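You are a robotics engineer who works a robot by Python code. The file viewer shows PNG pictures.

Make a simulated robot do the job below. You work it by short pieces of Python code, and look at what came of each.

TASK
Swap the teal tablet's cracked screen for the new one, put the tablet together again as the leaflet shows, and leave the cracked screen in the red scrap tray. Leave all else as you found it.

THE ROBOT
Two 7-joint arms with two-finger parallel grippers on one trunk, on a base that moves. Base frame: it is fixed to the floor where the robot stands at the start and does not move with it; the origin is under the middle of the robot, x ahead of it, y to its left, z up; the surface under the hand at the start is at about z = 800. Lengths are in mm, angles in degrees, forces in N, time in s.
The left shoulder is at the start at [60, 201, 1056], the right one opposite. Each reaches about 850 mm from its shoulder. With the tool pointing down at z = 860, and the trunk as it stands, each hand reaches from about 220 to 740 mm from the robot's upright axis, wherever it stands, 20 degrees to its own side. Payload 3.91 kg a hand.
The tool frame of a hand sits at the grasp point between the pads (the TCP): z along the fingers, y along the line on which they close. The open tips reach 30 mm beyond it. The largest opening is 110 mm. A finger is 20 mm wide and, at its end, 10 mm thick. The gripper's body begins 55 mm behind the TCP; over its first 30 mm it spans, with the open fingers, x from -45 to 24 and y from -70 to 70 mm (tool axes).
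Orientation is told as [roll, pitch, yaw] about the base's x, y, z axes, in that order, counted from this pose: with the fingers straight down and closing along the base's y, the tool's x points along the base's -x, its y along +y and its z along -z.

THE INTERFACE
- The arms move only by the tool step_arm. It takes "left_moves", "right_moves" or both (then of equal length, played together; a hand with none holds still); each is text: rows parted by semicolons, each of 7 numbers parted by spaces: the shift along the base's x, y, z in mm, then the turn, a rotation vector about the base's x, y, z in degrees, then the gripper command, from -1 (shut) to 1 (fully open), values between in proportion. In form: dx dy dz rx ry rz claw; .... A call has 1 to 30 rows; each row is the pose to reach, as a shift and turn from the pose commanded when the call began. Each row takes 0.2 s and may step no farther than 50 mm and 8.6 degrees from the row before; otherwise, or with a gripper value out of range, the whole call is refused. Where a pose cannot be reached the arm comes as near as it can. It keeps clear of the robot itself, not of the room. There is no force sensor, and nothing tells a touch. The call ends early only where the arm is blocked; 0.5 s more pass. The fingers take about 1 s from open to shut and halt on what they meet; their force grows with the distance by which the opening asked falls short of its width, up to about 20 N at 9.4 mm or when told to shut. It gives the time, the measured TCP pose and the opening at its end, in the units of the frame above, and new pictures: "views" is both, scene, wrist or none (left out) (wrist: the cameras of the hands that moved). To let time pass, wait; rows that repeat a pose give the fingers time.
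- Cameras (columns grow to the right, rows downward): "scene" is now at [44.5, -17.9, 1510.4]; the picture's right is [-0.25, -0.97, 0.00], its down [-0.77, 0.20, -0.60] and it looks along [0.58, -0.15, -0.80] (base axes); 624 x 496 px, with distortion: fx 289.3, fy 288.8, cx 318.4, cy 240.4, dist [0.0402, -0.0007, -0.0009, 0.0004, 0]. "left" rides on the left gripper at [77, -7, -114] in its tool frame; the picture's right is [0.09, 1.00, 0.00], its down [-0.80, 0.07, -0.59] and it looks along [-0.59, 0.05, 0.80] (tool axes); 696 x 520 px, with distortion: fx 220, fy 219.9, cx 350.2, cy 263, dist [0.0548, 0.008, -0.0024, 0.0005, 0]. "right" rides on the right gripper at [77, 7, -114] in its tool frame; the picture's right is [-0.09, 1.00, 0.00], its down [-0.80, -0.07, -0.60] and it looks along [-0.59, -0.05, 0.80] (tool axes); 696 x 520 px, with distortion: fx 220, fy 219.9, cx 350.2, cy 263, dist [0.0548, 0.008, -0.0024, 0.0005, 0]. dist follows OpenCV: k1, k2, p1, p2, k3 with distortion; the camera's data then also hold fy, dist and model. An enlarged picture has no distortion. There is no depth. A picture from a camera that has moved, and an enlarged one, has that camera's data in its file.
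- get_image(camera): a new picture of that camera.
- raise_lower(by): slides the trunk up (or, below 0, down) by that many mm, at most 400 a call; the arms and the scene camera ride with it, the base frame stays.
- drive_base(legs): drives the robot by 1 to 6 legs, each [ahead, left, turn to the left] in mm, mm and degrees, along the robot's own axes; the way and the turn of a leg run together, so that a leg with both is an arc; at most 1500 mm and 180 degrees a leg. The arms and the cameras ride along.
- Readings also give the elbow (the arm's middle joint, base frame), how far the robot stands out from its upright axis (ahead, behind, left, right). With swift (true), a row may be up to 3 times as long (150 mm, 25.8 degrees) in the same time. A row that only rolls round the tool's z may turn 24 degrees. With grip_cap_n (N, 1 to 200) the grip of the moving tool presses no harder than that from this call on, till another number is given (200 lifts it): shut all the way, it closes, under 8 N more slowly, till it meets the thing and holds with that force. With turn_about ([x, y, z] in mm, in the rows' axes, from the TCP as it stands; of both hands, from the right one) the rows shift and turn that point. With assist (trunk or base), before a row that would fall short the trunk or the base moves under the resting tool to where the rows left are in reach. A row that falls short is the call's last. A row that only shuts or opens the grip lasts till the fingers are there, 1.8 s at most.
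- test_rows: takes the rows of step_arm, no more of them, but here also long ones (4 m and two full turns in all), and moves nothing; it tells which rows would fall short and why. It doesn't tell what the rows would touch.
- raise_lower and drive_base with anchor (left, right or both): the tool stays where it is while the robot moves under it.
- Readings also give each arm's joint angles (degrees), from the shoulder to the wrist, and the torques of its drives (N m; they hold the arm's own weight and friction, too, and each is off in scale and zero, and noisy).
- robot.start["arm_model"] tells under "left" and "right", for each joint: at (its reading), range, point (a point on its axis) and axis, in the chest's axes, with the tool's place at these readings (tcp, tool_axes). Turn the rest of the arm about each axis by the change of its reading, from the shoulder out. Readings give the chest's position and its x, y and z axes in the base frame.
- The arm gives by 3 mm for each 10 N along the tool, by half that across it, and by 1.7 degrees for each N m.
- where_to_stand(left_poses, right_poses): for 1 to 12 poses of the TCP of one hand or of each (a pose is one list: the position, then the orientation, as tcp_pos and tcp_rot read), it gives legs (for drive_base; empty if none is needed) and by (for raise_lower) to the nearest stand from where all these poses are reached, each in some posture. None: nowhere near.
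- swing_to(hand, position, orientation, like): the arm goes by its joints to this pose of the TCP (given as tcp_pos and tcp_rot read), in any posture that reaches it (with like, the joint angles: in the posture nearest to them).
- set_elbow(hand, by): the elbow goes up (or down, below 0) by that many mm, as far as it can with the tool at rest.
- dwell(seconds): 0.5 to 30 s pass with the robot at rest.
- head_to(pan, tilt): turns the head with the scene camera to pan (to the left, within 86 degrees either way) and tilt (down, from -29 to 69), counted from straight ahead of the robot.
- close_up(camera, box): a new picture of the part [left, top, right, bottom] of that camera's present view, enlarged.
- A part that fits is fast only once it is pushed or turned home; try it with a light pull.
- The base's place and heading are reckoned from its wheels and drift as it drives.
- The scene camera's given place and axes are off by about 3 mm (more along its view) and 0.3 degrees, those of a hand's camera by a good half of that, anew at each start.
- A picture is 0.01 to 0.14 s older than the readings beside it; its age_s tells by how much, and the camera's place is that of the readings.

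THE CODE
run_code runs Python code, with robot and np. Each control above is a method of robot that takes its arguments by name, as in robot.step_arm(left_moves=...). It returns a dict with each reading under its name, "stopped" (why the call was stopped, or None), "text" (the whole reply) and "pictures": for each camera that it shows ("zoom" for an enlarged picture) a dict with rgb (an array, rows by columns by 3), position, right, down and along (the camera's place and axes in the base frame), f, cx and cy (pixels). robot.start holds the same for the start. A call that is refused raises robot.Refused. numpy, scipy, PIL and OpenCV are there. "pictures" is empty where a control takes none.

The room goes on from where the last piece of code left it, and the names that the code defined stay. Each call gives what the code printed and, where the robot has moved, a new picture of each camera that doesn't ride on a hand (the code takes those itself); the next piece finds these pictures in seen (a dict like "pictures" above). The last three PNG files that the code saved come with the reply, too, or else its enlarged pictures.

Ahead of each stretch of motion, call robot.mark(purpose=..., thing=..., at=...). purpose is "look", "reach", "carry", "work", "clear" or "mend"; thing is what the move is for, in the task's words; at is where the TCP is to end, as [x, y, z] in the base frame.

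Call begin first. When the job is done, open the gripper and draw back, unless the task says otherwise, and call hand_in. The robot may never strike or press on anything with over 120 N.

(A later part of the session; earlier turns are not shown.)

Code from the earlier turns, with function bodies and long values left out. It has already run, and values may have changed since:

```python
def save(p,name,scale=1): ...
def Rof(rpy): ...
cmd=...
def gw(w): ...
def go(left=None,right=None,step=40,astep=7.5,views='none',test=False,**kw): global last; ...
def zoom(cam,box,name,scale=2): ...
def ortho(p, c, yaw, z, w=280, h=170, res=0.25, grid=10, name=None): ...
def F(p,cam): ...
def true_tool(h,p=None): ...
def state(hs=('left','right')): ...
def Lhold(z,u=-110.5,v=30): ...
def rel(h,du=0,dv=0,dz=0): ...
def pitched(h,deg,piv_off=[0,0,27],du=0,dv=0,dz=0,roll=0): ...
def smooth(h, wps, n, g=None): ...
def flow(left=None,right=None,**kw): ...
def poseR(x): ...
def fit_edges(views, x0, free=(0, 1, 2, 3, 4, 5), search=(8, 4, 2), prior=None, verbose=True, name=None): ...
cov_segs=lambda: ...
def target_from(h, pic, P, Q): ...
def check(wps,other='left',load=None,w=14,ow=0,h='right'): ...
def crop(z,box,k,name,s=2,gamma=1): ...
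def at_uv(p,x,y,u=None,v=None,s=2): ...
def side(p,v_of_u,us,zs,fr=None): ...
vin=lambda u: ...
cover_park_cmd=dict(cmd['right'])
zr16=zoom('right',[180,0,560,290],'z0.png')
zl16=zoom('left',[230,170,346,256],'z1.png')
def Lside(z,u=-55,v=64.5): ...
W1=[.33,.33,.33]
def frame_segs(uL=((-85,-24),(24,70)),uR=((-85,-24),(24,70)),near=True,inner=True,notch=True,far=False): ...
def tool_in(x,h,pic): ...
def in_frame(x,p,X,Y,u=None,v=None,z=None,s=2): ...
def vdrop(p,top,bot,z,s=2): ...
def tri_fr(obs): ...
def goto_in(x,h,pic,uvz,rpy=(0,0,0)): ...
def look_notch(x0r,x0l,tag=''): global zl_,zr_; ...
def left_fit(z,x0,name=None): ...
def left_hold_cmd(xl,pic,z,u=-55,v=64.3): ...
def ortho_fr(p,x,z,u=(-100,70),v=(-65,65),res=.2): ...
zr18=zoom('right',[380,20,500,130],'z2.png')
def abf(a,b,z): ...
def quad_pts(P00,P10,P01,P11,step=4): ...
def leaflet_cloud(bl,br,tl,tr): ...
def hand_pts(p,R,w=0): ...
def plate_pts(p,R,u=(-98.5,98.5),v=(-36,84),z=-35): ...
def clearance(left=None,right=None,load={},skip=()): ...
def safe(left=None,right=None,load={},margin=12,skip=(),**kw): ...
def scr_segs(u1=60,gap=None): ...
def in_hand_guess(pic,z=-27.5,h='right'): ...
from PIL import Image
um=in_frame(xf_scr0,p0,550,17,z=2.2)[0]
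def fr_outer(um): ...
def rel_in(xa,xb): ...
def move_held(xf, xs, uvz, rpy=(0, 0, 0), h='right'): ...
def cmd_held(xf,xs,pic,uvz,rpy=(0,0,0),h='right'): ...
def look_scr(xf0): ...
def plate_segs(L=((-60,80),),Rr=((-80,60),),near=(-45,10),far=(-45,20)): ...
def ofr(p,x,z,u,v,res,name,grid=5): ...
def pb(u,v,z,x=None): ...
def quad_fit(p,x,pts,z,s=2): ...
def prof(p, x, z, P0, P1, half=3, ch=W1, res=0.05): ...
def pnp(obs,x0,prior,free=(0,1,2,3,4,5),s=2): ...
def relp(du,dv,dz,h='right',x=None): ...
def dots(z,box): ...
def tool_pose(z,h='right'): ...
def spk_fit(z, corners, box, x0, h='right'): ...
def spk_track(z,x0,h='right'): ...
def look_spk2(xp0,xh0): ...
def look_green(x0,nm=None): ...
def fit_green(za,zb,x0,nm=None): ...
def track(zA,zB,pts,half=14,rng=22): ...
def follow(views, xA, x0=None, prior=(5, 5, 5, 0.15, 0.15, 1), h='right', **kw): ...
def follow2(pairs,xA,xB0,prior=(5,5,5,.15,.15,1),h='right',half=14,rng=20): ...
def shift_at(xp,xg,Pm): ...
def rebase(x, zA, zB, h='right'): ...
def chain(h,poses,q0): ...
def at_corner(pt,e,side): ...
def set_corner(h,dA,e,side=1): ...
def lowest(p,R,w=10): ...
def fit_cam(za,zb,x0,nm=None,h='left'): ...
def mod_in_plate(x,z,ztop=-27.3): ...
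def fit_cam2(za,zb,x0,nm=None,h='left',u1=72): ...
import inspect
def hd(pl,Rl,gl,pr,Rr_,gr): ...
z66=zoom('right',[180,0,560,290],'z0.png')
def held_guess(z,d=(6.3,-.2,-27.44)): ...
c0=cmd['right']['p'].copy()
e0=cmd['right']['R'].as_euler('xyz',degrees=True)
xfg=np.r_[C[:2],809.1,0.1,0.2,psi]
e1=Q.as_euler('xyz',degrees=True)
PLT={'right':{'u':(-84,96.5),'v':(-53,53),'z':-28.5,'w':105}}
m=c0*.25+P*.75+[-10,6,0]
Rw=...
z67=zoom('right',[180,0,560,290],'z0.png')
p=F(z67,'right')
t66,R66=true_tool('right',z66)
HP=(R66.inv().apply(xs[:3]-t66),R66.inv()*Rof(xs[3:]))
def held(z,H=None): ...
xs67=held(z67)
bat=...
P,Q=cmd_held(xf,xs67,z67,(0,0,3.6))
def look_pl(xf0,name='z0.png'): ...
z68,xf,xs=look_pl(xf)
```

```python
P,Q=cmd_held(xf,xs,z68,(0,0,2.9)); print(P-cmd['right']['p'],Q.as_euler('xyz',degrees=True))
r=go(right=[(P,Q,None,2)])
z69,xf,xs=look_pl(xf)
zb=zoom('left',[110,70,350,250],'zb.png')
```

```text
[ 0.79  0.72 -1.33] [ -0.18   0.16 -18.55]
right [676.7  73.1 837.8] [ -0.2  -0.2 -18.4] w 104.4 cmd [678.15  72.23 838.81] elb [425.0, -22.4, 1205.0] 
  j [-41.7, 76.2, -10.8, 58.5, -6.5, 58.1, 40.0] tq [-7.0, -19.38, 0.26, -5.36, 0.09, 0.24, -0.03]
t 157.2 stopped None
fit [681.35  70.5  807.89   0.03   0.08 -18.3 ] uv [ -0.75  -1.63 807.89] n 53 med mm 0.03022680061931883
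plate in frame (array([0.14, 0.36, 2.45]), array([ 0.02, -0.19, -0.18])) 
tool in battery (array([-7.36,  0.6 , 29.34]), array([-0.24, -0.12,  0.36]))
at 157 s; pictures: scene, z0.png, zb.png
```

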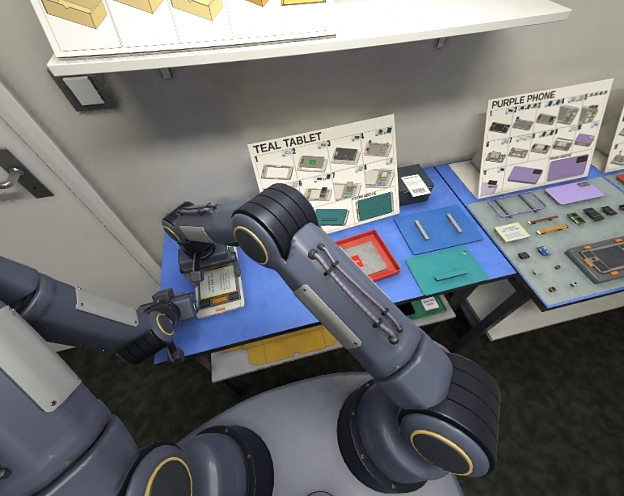

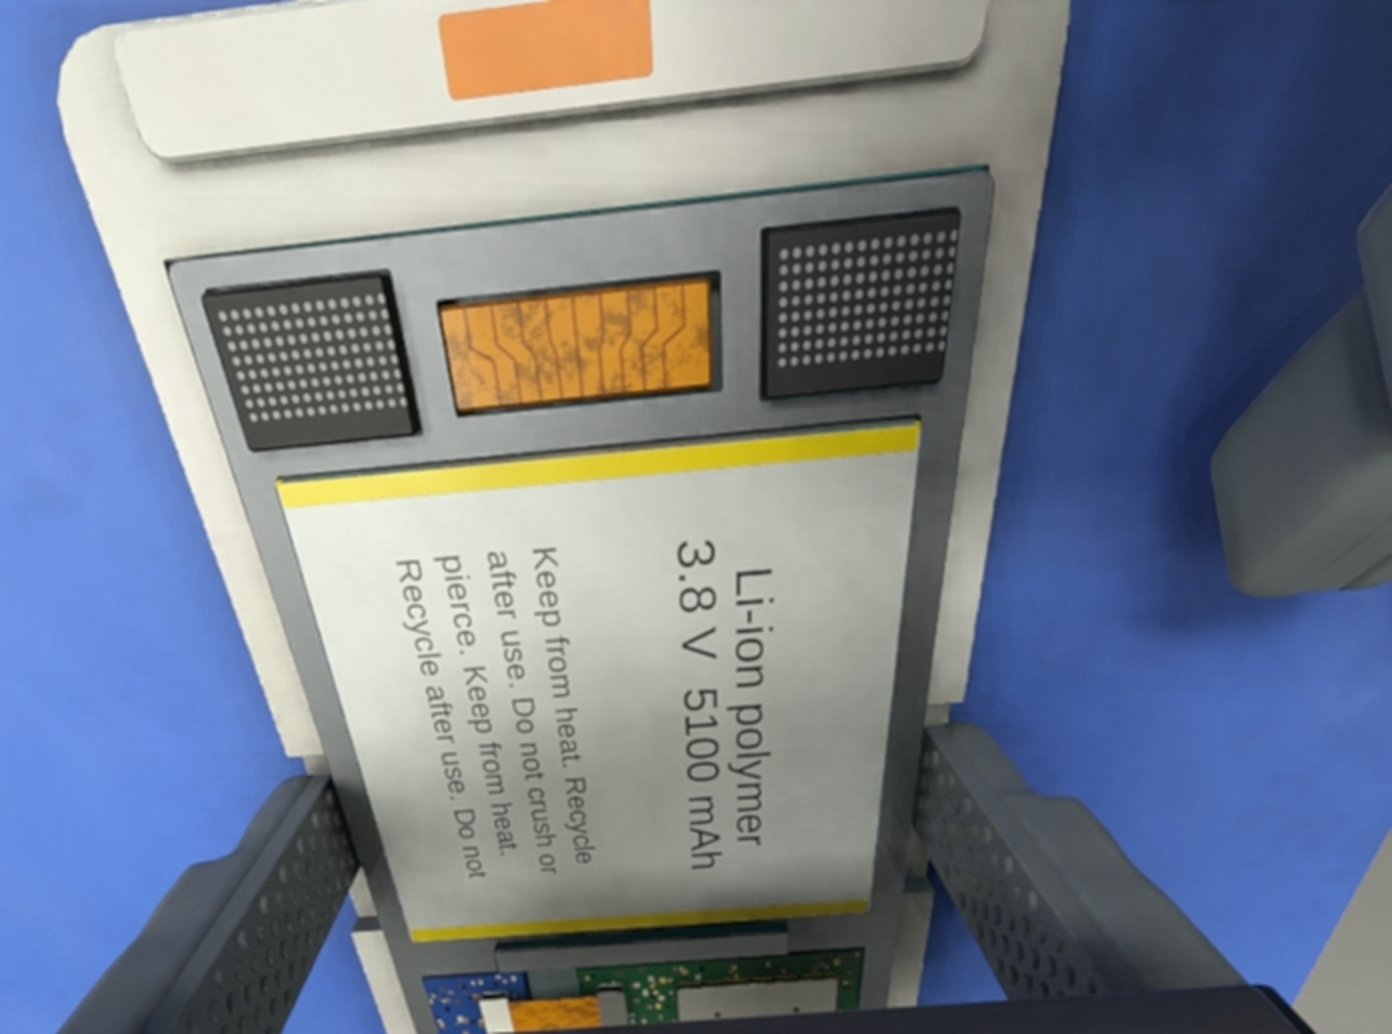

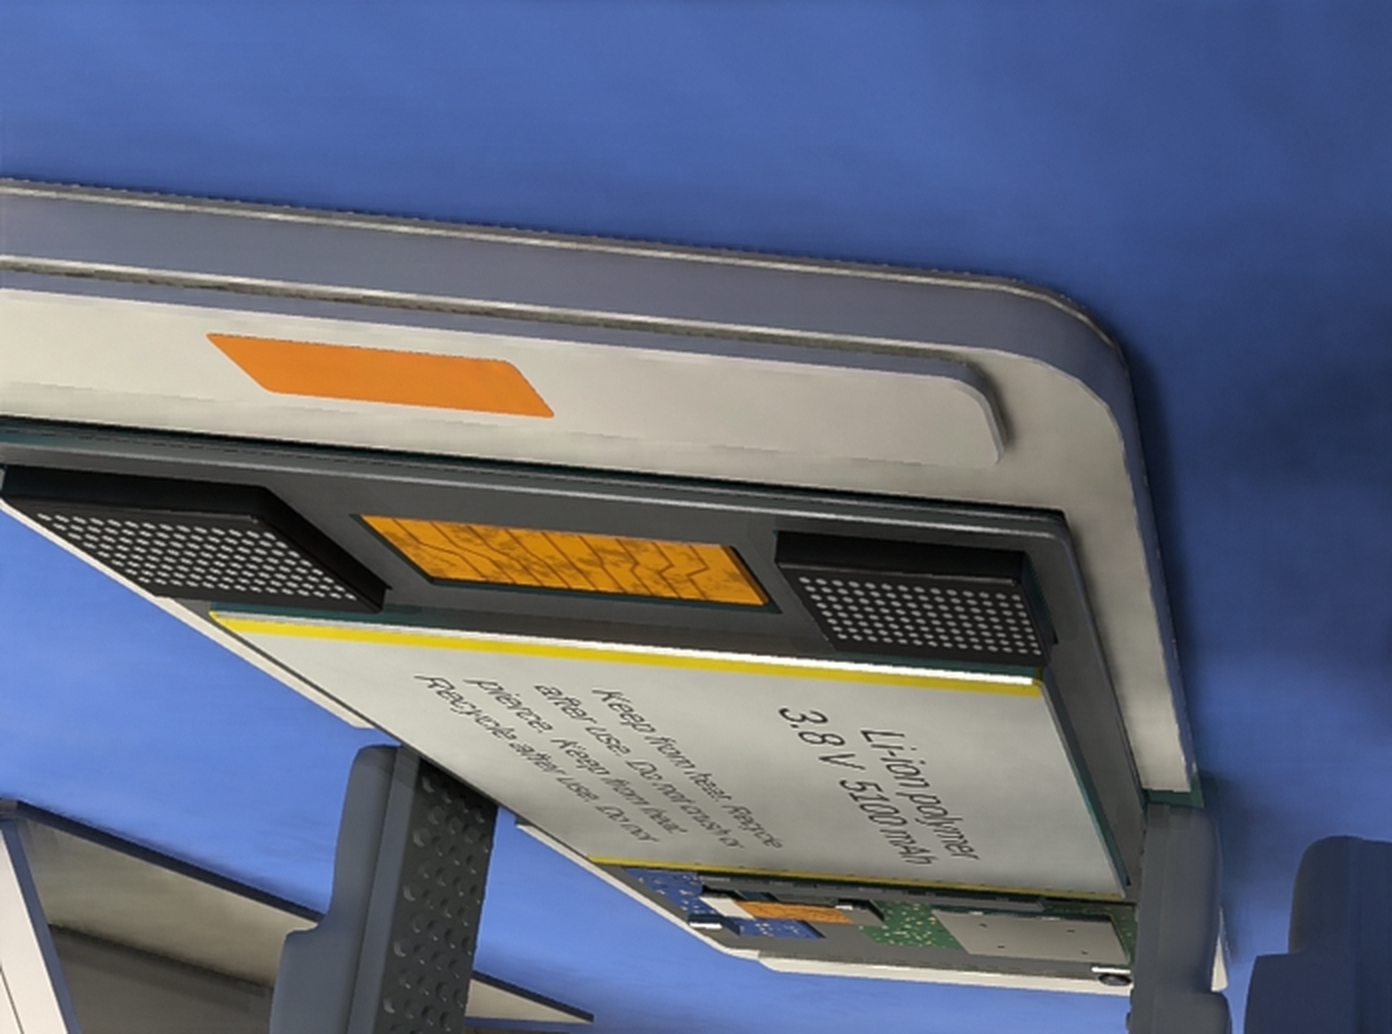

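```python
r=go(right=[(rel('right',-0.1,-0.5,-0.8),None,None,1),(rel('right',-0.1,-0.5,-3.3),None,None,2)])
z70,xf,xs=look_pl(xf)
zb=zoom('left',[110,70,350,250],'zb.png')
```

```text
right [676.7  70.7 833.9] [ -0.2  -0.3 -18.5] w 104.4 cmd [677.9   71.78 835.51] elb [428.9, -23.2, 1205.7] 
  j [-41.6, 76.5, -10.9, 58.6, -6.6, 57.6, 40.0] tq [-7.39, -18.6, 0.15, -5.32, 0.03, 0.31, 0.0]
t 158.2 stopped None
fit [681.62  69.92 808.25   0.04   0.14 -18.41] uv [ -0.31  -2.1  808.25] n 51 med mm 0.01226696898260222
plate in frame (array([ 0.09, -0.15, -0.97]), array([ 0.06, -0.21, -0.07])) 
tool in battery (array([-7.39,  0.59, 29.34]), array([-0.23, -0.19,  0.36]))
at 158 s; pictures: scene, z0.png, zb.png
```

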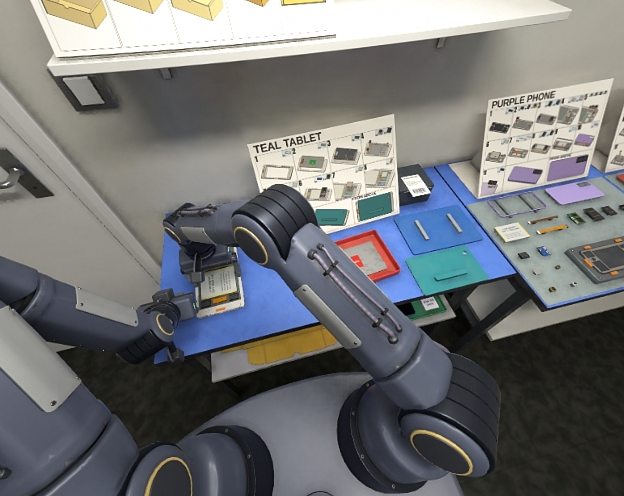

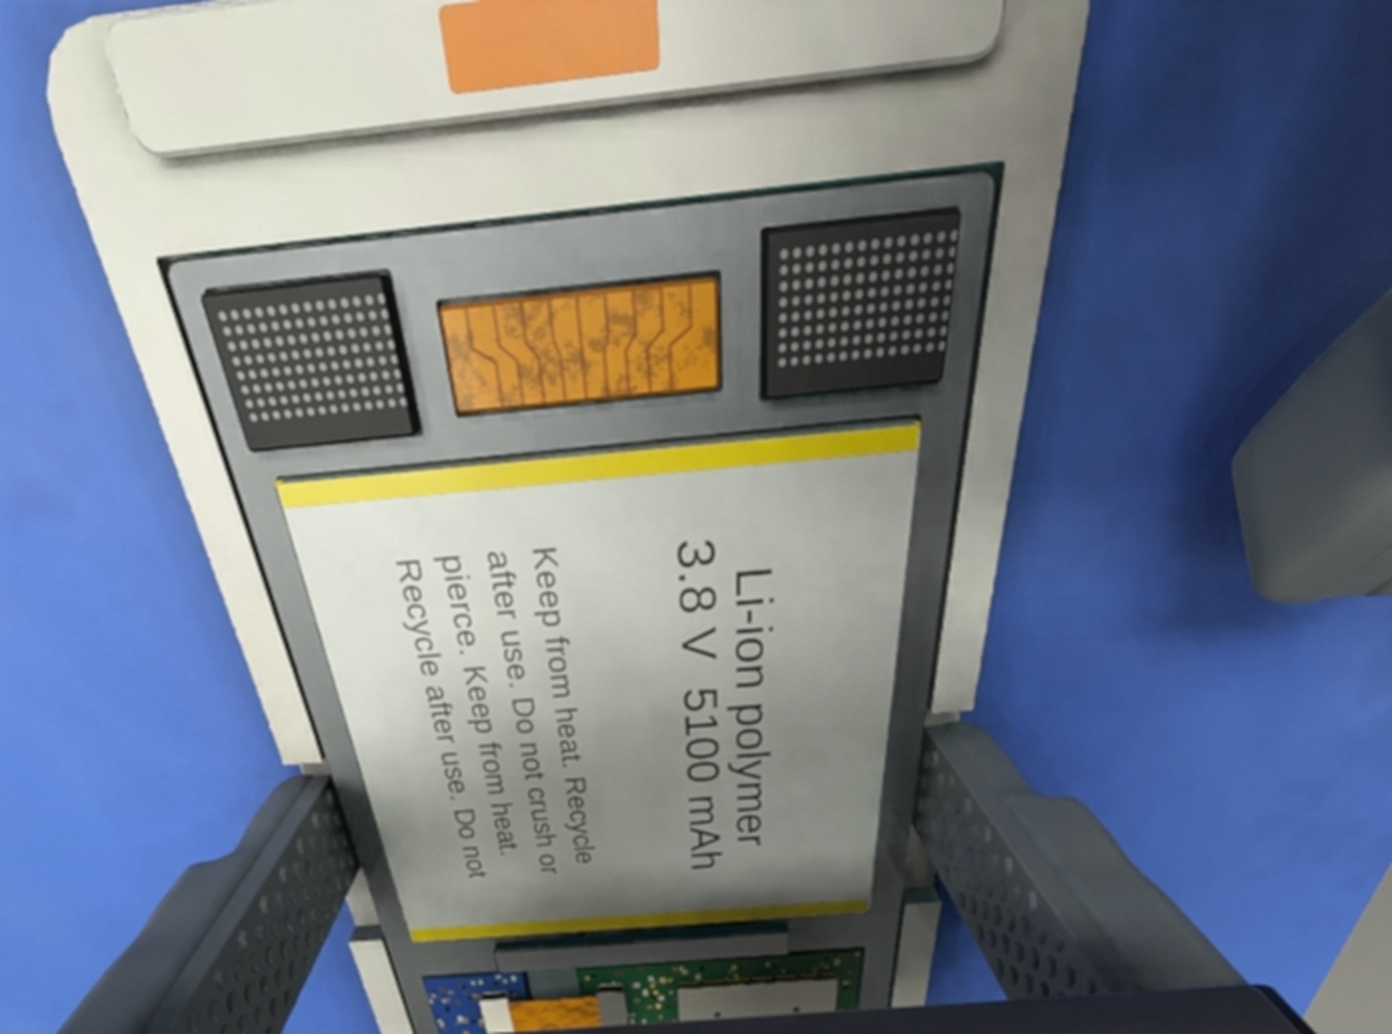

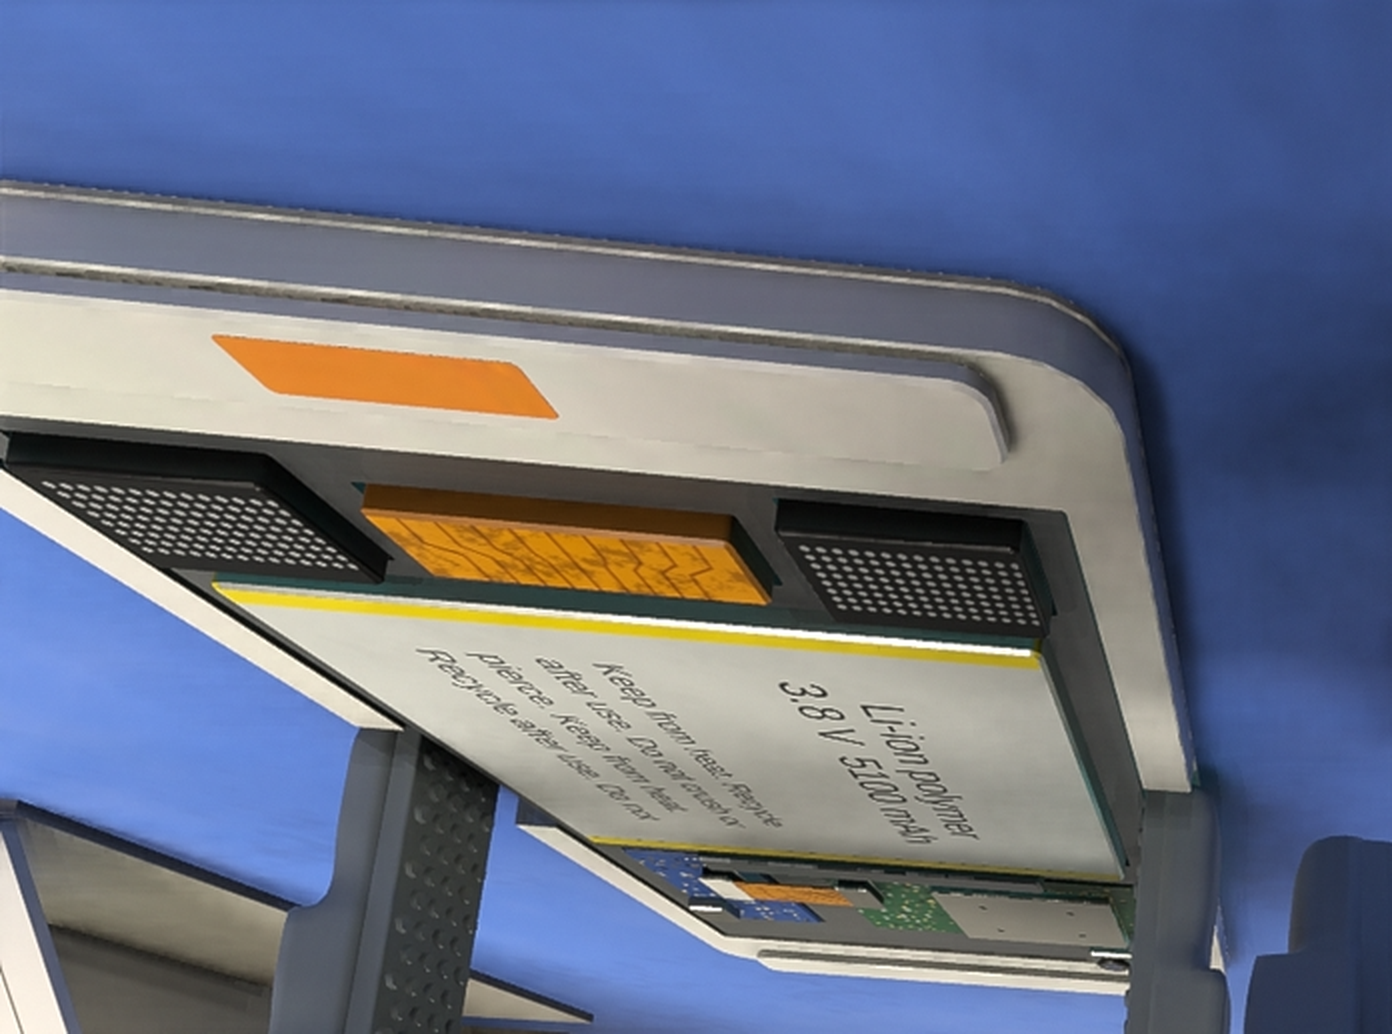

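```python
robot.mark(purpose='work',thing='mid plate',at=rel('right',0,0,-2.5).tolist())
r=go(right=[(rel('right',0,0,-2.5),None,None,1)])
z71,xf,xs=look_pl(xf)
robot.mark(purpose='clear',thing='mid plate',at=rel('right',30,-10,60).tolist())
c0=cmd['right']['p'].copy()
r=go(right=[(rel('right',0,0,2),None,None,1),(None,None,1,1),(rel('right',0,0,16),None,None,1),(rel('right',22,-14,45),None,None,1)])
z72=zoom('right',[180,0,560,290],'z0.png')
zb=zoom('left',[110,70,350,250],'zb.png')
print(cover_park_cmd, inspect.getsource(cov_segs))
```

```text
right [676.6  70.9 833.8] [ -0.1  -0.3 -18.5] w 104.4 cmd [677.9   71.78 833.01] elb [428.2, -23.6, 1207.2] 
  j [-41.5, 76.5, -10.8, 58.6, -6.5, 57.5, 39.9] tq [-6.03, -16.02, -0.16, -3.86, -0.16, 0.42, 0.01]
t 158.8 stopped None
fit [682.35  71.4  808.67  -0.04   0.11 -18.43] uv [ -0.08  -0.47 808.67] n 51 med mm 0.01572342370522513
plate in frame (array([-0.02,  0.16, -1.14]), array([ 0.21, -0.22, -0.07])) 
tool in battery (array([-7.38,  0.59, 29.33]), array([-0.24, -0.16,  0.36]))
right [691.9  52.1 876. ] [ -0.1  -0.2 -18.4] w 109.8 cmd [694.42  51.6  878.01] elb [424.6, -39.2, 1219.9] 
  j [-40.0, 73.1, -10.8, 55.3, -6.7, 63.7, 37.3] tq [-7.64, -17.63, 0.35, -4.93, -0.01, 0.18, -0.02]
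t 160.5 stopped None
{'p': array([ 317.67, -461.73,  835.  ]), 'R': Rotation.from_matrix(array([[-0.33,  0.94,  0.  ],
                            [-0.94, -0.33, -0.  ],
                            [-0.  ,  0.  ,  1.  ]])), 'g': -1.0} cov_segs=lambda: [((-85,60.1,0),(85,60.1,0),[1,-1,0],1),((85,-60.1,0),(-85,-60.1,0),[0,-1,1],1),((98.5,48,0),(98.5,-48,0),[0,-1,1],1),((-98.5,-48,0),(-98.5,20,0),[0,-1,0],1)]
at 160 s; pictures: scene, z0.png, zb.png
```

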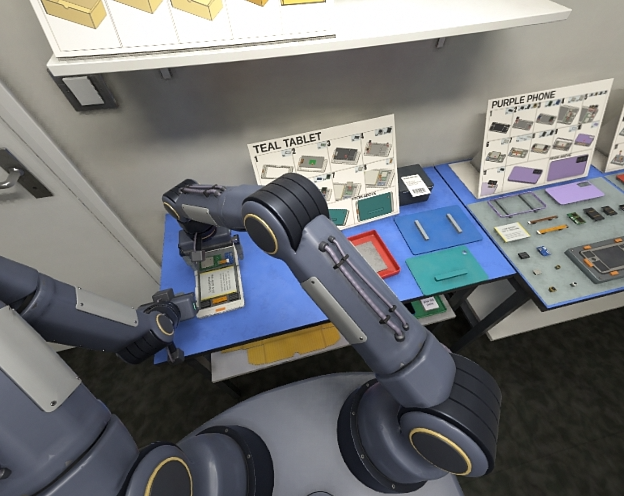

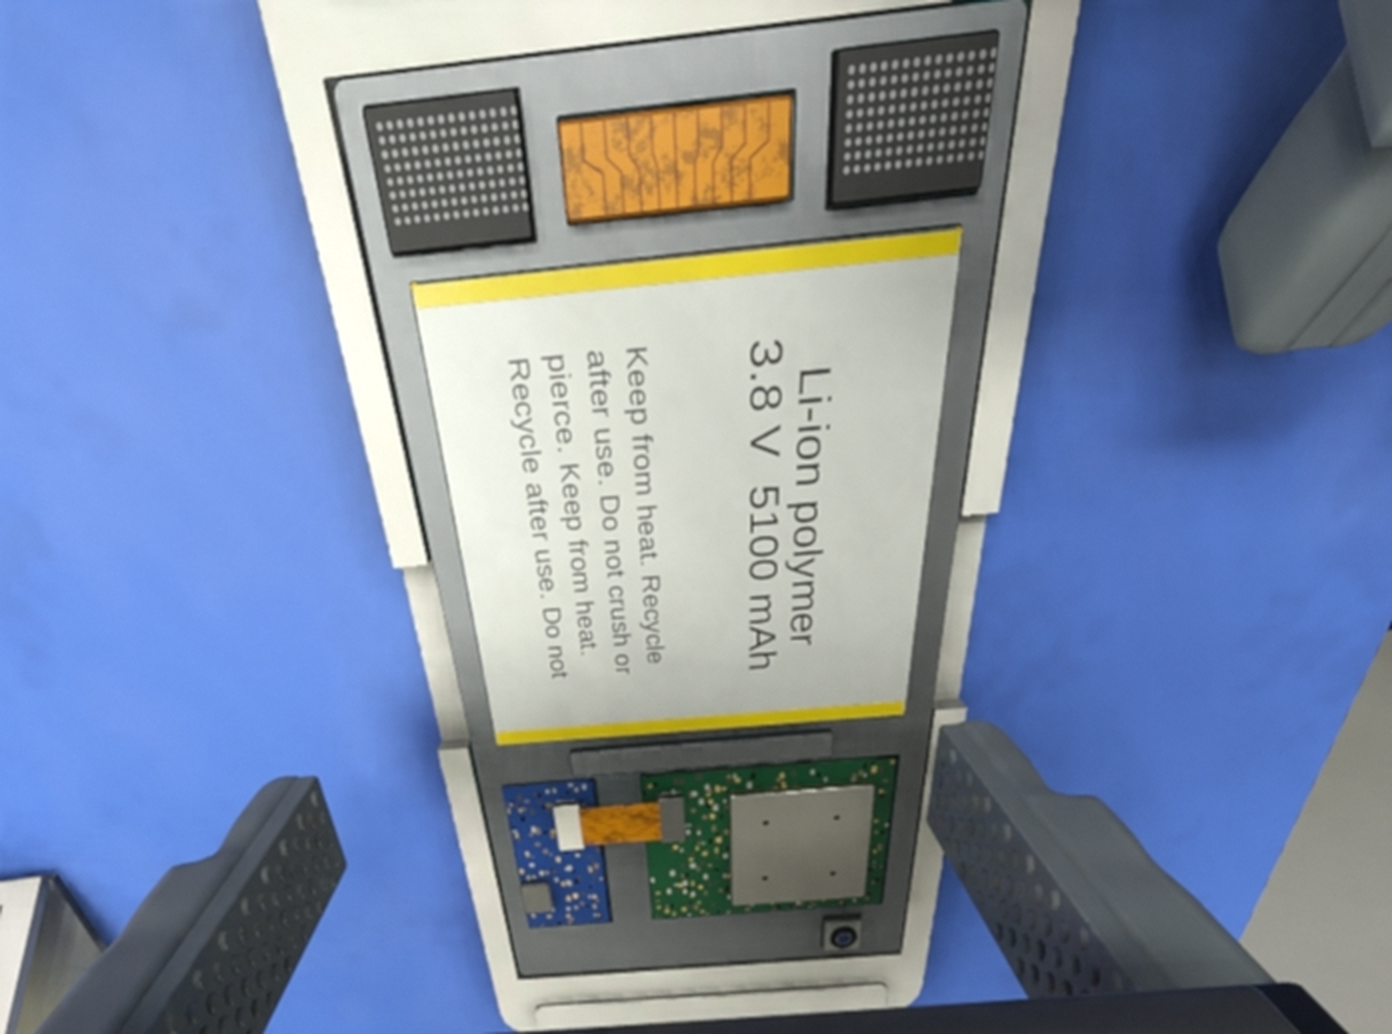

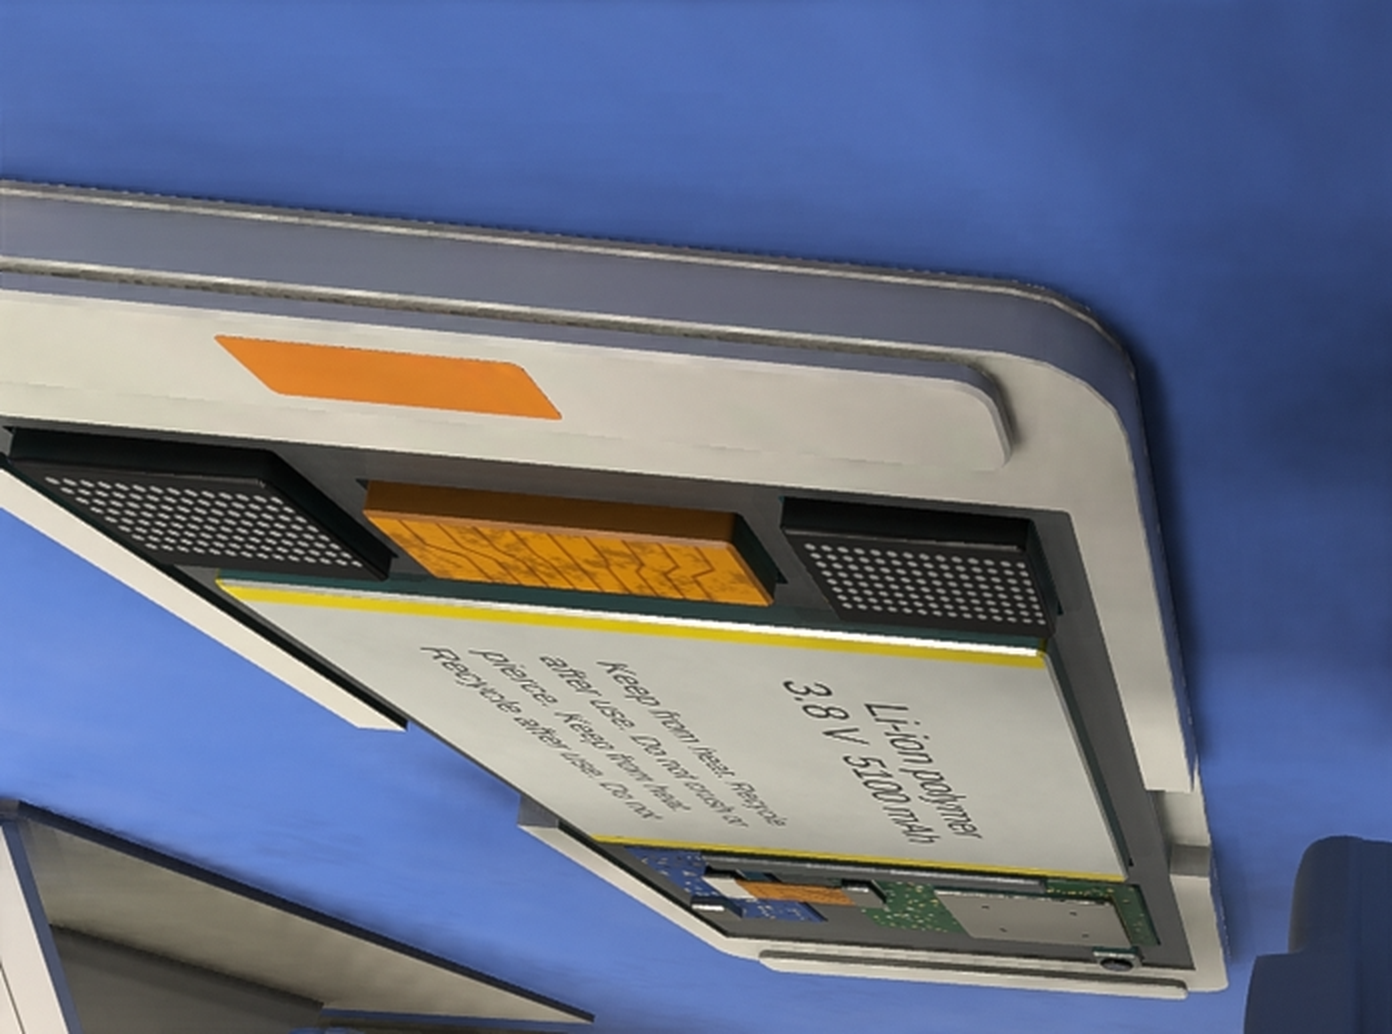

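```python
z73=zoom('right',[300,190,450,290],'z1.png')
pics={k:v for k,v in globals().items() if isinstance(v,dict) and 'rgb' in v and 'position' in v}
for k,v in pics.items(): print(k,v['rgb'].shape[:2],np.round(v['position']),np.round(v['along'],2),round(v['f']))
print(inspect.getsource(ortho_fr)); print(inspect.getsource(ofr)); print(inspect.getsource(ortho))
```

```text
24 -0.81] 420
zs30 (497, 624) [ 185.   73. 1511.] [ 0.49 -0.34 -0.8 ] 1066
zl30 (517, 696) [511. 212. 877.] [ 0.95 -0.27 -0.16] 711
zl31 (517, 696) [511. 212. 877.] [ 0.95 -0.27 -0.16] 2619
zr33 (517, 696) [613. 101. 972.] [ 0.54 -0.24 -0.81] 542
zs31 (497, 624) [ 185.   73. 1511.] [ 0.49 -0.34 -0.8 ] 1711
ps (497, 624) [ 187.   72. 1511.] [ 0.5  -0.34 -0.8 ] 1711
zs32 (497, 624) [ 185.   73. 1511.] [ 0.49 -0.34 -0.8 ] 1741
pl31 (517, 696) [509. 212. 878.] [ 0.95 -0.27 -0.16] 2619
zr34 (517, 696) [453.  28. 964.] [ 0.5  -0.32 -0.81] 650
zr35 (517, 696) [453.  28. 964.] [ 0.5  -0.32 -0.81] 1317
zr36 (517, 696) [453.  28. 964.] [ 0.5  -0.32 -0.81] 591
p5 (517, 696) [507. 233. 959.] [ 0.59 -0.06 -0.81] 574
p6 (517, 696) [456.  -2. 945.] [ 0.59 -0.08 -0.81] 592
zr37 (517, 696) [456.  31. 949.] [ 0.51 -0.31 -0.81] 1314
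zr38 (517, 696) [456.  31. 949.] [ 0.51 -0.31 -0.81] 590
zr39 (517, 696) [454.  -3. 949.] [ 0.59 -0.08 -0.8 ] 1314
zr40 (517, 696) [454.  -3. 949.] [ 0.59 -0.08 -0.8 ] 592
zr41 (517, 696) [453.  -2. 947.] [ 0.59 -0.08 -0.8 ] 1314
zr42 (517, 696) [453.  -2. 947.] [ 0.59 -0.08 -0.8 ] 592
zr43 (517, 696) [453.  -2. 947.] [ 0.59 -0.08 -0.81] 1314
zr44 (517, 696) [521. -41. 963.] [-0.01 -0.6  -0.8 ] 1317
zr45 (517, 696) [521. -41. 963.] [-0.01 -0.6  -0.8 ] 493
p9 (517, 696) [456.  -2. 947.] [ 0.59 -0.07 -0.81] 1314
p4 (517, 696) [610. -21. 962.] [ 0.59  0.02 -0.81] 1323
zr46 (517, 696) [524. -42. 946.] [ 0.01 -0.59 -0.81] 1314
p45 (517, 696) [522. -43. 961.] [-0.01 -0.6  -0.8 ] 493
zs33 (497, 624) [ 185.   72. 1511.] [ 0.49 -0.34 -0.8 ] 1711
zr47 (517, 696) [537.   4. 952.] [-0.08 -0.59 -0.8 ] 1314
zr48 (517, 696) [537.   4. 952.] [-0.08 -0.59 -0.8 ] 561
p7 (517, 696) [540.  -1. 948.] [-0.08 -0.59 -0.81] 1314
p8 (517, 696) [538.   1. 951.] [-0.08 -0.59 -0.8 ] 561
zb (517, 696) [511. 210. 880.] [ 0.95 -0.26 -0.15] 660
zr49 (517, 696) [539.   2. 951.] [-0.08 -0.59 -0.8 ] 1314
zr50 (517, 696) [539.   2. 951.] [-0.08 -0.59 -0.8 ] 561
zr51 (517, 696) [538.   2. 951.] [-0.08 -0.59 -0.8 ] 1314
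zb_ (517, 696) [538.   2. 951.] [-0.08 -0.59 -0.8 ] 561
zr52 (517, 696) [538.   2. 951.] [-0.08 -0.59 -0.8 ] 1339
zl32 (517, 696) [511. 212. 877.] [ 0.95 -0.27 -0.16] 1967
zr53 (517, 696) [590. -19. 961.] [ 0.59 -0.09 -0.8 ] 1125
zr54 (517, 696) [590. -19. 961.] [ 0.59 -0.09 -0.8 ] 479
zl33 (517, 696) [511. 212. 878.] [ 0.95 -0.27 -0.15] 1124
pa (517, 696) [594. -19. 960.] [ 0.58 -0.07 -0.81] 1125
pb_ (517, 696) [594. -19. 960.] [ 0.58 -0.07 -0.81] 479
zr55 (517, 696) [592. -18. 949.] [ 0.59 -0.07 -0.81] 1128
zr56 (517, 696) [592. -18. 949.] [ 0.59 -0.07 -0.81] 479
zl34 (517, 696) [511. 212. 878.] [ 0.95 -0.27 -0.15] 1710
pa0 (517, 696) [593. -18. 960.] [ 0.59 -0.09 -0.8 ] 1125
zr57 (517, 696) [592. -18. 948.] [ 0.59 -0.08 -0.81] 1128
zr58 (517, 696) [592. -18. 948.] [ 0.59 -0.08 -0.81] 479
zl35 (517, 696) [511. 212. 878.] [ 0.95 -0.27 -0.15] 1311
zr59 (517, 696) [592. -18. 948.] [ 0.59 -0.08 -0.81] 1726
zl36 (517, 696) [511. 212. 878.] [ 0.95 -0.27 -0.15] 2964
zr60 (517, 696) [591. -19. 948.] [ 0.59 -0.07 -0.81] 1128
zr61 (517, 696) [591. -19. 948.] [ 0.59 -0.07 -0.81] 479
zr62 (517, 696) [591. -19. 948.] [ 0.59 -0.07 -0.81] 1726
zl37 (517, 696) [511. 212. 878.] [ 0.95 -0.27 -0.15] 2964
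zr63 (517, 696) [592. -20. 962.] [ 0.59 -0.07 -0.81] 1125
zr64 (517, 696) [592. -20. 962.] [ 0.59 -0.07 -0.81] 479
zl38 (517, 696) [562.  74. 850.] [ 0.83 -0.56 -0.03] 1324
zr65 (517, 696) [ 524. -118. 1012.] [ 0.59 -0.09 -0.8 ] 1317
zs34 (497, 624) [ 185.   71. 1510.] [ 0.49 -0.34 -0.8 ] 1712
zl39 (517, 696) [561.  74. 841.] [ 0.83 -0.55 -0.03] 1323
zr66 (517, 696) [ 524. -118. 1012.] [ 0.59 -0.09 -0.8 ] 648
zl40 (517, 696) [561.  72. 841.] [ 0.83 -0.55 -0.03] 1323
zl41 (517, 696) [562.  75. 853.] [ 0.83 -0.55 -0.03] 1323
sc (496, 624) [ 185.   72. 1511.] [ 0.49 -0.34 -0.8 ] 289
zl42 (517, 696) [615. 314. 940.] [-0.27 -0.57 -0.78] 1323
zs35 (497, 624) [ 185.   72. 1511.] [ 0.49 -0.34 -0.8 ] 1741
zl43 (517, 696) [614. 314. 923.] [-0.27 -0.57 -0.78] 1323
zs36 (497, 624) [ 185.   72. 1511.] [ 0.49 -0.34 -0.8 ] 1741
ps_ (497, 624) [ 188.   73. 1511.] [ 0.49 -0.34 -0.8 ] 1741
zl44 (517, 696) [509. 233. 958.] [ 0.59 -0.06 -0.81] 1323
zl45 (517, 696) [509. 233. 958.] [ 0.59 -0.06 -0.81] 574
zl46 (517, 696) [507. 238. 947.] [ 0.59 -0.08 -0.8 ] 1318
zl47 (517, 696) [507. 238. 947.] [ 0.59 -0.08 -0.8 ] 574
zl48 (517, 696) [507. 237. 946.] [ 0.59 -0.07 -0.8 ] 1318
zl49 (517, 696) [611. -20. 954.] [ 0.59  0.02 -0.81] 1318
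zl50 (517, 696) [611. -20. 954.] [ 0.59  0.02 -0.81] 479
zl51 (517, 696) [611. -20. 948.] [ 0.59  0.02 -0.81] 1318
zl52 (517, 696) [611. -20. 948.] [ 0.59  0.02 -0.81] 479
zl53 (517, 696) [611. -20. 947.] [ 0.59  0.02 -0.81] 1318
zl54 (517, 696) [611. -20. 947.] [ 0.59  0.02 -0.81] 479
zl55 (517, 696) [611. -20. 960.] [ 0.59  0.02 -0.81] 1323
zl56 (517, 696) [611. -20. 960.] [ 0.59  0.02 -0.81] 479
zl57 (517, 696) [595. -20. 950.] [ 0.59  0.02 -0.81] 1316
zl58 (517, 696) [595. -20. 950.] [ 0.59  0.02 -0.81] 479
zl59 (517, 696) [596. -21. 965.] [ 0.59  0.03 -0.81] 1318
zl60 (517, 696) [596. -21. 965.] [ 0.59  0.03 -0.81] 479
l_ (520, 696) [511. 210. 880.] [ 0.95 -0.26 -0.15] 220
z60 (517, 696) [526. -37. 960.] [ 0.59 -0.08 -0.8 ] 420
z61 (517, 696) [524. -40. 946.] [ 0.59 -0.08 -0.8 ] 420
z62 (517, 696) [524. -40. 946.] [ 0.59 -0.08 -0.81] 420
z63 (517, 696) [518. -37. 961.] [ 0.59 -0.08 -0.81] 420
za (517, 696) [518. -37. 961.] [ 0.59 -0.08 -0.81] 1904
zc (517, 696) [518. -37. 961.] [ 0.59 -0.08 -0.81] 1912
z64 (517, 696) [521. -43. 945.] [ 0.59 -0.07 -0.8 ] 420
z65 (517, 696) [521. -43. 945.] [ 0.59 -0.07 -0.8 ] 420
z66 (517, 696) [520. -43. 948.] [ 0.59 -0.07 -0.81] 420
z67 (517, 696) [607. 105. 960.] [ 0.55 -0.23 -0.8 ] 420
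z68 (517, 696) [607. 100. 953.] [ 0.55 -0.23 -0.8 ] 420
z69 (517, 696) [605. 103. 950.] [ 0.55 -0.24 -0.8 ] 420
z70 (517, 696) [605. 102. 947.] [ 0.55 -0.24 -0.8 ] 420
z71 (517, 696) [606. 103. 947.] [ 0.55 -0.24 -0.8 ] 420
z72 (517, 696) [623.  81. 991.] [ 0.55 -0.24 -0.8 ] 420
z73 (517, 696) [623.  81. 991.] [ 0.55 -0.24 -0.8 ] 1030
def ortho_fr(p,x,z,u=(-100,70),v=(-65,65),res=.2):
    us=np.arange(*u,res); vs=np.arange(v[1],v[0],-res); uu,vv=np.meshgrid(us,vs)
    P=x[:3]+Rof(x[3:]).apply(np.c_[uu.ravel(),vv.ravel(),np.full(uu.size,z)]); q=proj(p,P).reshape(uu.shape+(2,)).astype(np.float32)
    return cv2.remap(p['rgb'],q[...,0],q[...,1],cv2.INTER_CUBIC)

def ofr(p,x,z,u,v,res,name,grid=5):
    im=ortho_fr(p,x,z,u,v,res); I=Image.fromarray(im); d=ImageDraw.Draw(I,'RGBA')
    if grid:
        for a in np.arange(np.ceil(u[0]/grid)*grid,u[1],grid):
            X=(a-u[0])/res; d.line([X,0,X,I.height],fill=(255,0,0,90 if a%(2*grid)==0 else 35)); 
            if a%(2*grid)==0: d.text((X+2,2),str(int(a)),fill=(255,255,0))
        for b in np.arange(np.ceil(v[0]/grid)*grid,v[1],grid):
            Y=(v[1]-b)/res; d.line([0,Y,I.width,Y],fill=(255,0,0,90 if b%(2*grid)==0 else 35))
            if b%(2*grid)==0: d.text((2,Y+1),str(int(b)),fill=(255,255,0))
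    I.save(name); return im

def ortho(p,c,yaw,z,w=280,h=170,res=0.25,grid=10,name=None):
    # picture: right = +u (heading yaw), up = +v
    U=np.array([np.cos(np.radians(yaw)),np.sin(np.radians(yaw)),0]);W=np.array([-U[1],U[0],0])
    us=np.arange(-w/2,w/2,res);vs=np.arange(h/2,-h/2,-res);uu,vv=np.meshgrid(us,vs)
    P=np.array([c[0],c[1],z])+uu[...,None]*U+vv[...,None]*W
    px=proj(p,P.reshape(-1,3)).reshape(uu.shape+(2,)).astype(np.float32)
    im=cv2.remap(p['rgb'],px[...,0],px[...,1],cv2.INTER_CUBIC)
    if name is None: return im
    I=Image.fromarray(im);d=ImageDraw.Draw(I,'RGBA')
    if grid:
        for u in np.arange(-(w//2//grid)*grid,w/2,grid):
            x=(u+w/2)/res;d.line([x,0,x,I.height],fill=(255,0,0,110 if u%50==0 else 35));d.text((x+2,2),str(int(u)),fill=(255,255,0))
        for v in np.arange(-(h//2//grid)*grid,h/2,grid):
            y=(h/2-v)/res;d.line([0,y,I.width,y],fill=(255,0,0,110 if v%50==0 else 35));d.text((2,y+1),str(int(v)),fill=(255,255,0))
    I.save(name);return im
at 160 s; pictures: z1.png
```

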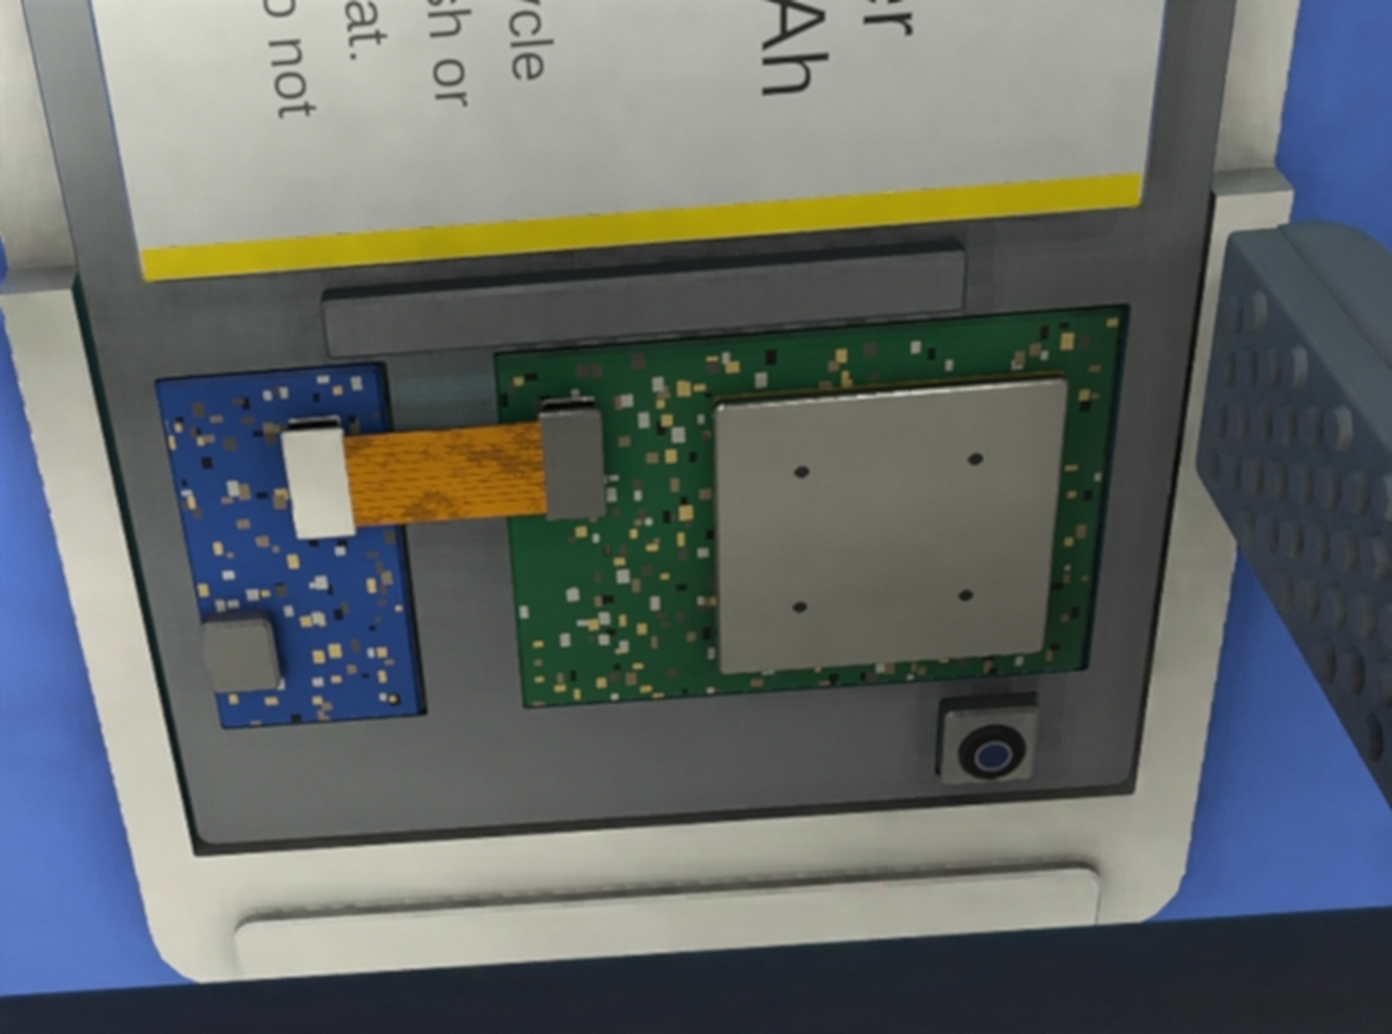

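```python
ks=list(pics.keys()); i=ks.index('zs30')
for k in ks[:i]:
    v=pics[k]
    print(k,np.round(v['position']).astype(int),round(v['f']),end=' | ')
```

```text
pr [ 521 -117 1013] 220 | pl [562  74 850] 220 | z [607 105 960] 420 | s0 [  44  -18 1510] 289 | s1 [  44  -19 1510] 289 | pr1 [ 251 -489 1115] 220 | zns [  44  -19 1510] 1859 | s2 [ 184   71 1510] 289 | zt [ 184   71 1510] 1672 | pl2 [ 606  212 1096] 220 | zn2 [ 184   71 1510] 1756 | zl [ 185   73 1511] 1132 | zl2 [ 606  212 1096] 1145 | pr2 [ 216 -442 1114] 220 | zr_new [ 216 -442 1114] 914 | s3 [ 185   73 1511] 289 | pl3 [530 215 982] 220 | pr3 [ 603   79 1018] 220 | zl3 [530 215 982] 1126 | zr3 [ 603   79 1018] 717 | zr3b [ 603   79 1018] 853 | p [610 105 958] 420 | zA [530 215 982] 1322 | zB [530 215 982] 1342 | zC [ 603   79 1018] 1345 | zD [ 603   79 1018] 1344 | zs3 [ 185   73 1511] 1440 | r_ [ 521 -117 1013] 220 | s [ 185   71 1511] 289 | zs [ 187   71 1510] 1672 | zs4 [ 185   73 1511] 1440 | zr4 [595  81 957] 726 | zl4 [534 228 936] 1126 | zs5 [ 184   73 1511] 1440 | zr5 [595  82 955] 481 | zs6 [ 184   73 1511] 1440 | zr6 [594  83 960] 481 | zl6 [536 230 933] 775 | zr6b [594  83 960] 679 | zs7 [ 185   73 1511] 1440 | zr7 [600  81 963] 481 | zl7 [537 231 934] 775 | zl8 [537 231 934] 775 | zs8 [ 185   73 1511] 1440 | zr8 [644 -21 956] 430 | zr9 [645 -24 955] 430 | zs10 [ 184   73 1511] 1440 | zr10 [648 -22 960] 430 | zi [ 184   71 1511] 1672 | zli [514 221 899] 635 | zr11 [ 244 -431  953] 430 | ziF [ 187   71 1511] 1672 | zliF [511 221 899] 635 | zs12 [ 185   73 1511] 1309 | zr12 [557  61 973] 449 | zr13 [563  62 956] 449 | zr14 [ 351 -393  952] 368 | zr15 [ 351 -393  952] 624 | zli2 [514 221 899] 1336 | zli2F [511 221 899] 1336 | zr15F [ 351 -395  950] 624 | zn2F [ 187   71 1510] 1756 | zrnF [ 218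 -442 1112] 914 | zr16 [609 103 970] 420 | zl16 [514 221 899] 1336 | zs16 [ 185   73 1511] 1370 | zr_ [612 101 950] 420 | pl_ [559  74 841] 1323 | prF [611 104 969] 420 | pliF [511 221 899] 635 | zl_ [511 212 877] 1332 | zr_mid0 [611 101 949] 420 | zr17 [611 102 955] 420 | zl17 [505 192 860] 787 | zs17 [ 184   73 1511] 1693 | zl18 [505 192 860] 1329 | zl19 [505 192 860] 1206 | zr18 [611 102 955] 1143 | zr_mid1 [611 100 947] 420 | zl20 [511 212 877] 778 | zr21 [523 -34 949] 420 | zl21 [511 212 877] 453 | zs21 [ 185   72 1511] 1693 | s22 [ 185   72 1511] 289 | zs22 [ 185   72 1511] 1741 | zs23 [ 185   72 1511] 905 | zl22 [511 212 877] 972 | s2F [ 187   71 1510] 289 | z23 [ 188   73 1511] 905 | zt2 [ 187   71 1510] 289 | zr22 [614  99 958] 496 | zr_scr0 [610 102 946] 420 | zr23 [ 528 -186  978] 329 | zs24 [ 184   72 1511] 1711 | zs25 [ 184   72 1511] 1693 | zs26 [ 184   72 1511] 1677 | zr24 [ 529 -185  948] 329 | zr25 [ 475 -491  988] 420 | pr25 [ 475 -491  988] 220 | zs27 [ 184   71 1511] 1440 | pic [ 528 -186  978] 329 | zr26 [ 488 -494  967] 420 | zs28 [ 184   70 1511] 1440 | zr27 [ 489 -494  960] 420 | zr28 [611 102 959] 420 | zl28 [511 212 877] 646 | zs29 [ 185   73 1511] 1693 | p1 [613 102 957] 420 | zr29 [613 101 952] 420 | zl29 [511 212 877] 1042 | zr30 [613 100 952] 420 | zr31 [612 100 947] 420 | zr32 [613 101 972] 420 |
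at 160 s; pictures: none, as the robot has not moved
```

```python
FS2=frame_segs(uL=((-85,-24),(24,55)),uR=((-85,-24),(24,55)),near=True,inner=True,notch=True)
p16=F(zr16,'right'); x16=fit_edges([(p16,FS2)],xf,search=(10,6,3,2),prior=[9,9,9,.3,.3,3])
p72=F(z72,'right'); x72=fit_edges([(p72,frame_segs(uL=((-80,-24),(24,55)),uR=((-85,-24),(24,85)),near=True,far=True))],xf,search=(6,3,2),prior=[9,9,9,.3,.3,3])
p73=F(z73,'right'); p73=dict(p73)
a=ortho_fr(p16,x16,1.5,(-100,100),(-62,62),.17); b=ortho_fr(p72,x72,1.5,(-100,100),(-62,62),.17)
Image.fromarray(np.vstack([a,b])).save('cmp.png')
save(zl16,'o16.png',1); save(zr18,'o18.png',1)
```

```text
fit [679.56  72.11 809.02  -0.08   0.03 -18.88] uv [ -2.96  -0.66 809.02] n 120 med mm 0.01739244914408665
fit [683.38  70.52 808.87  -0.16   0.29 -18.5 ] uv [  1.17  -0.98 808.87] n 146 med mm 0.029547448355843973
at 160 s; pictures: cmp.png, o16.png, o18.png
```

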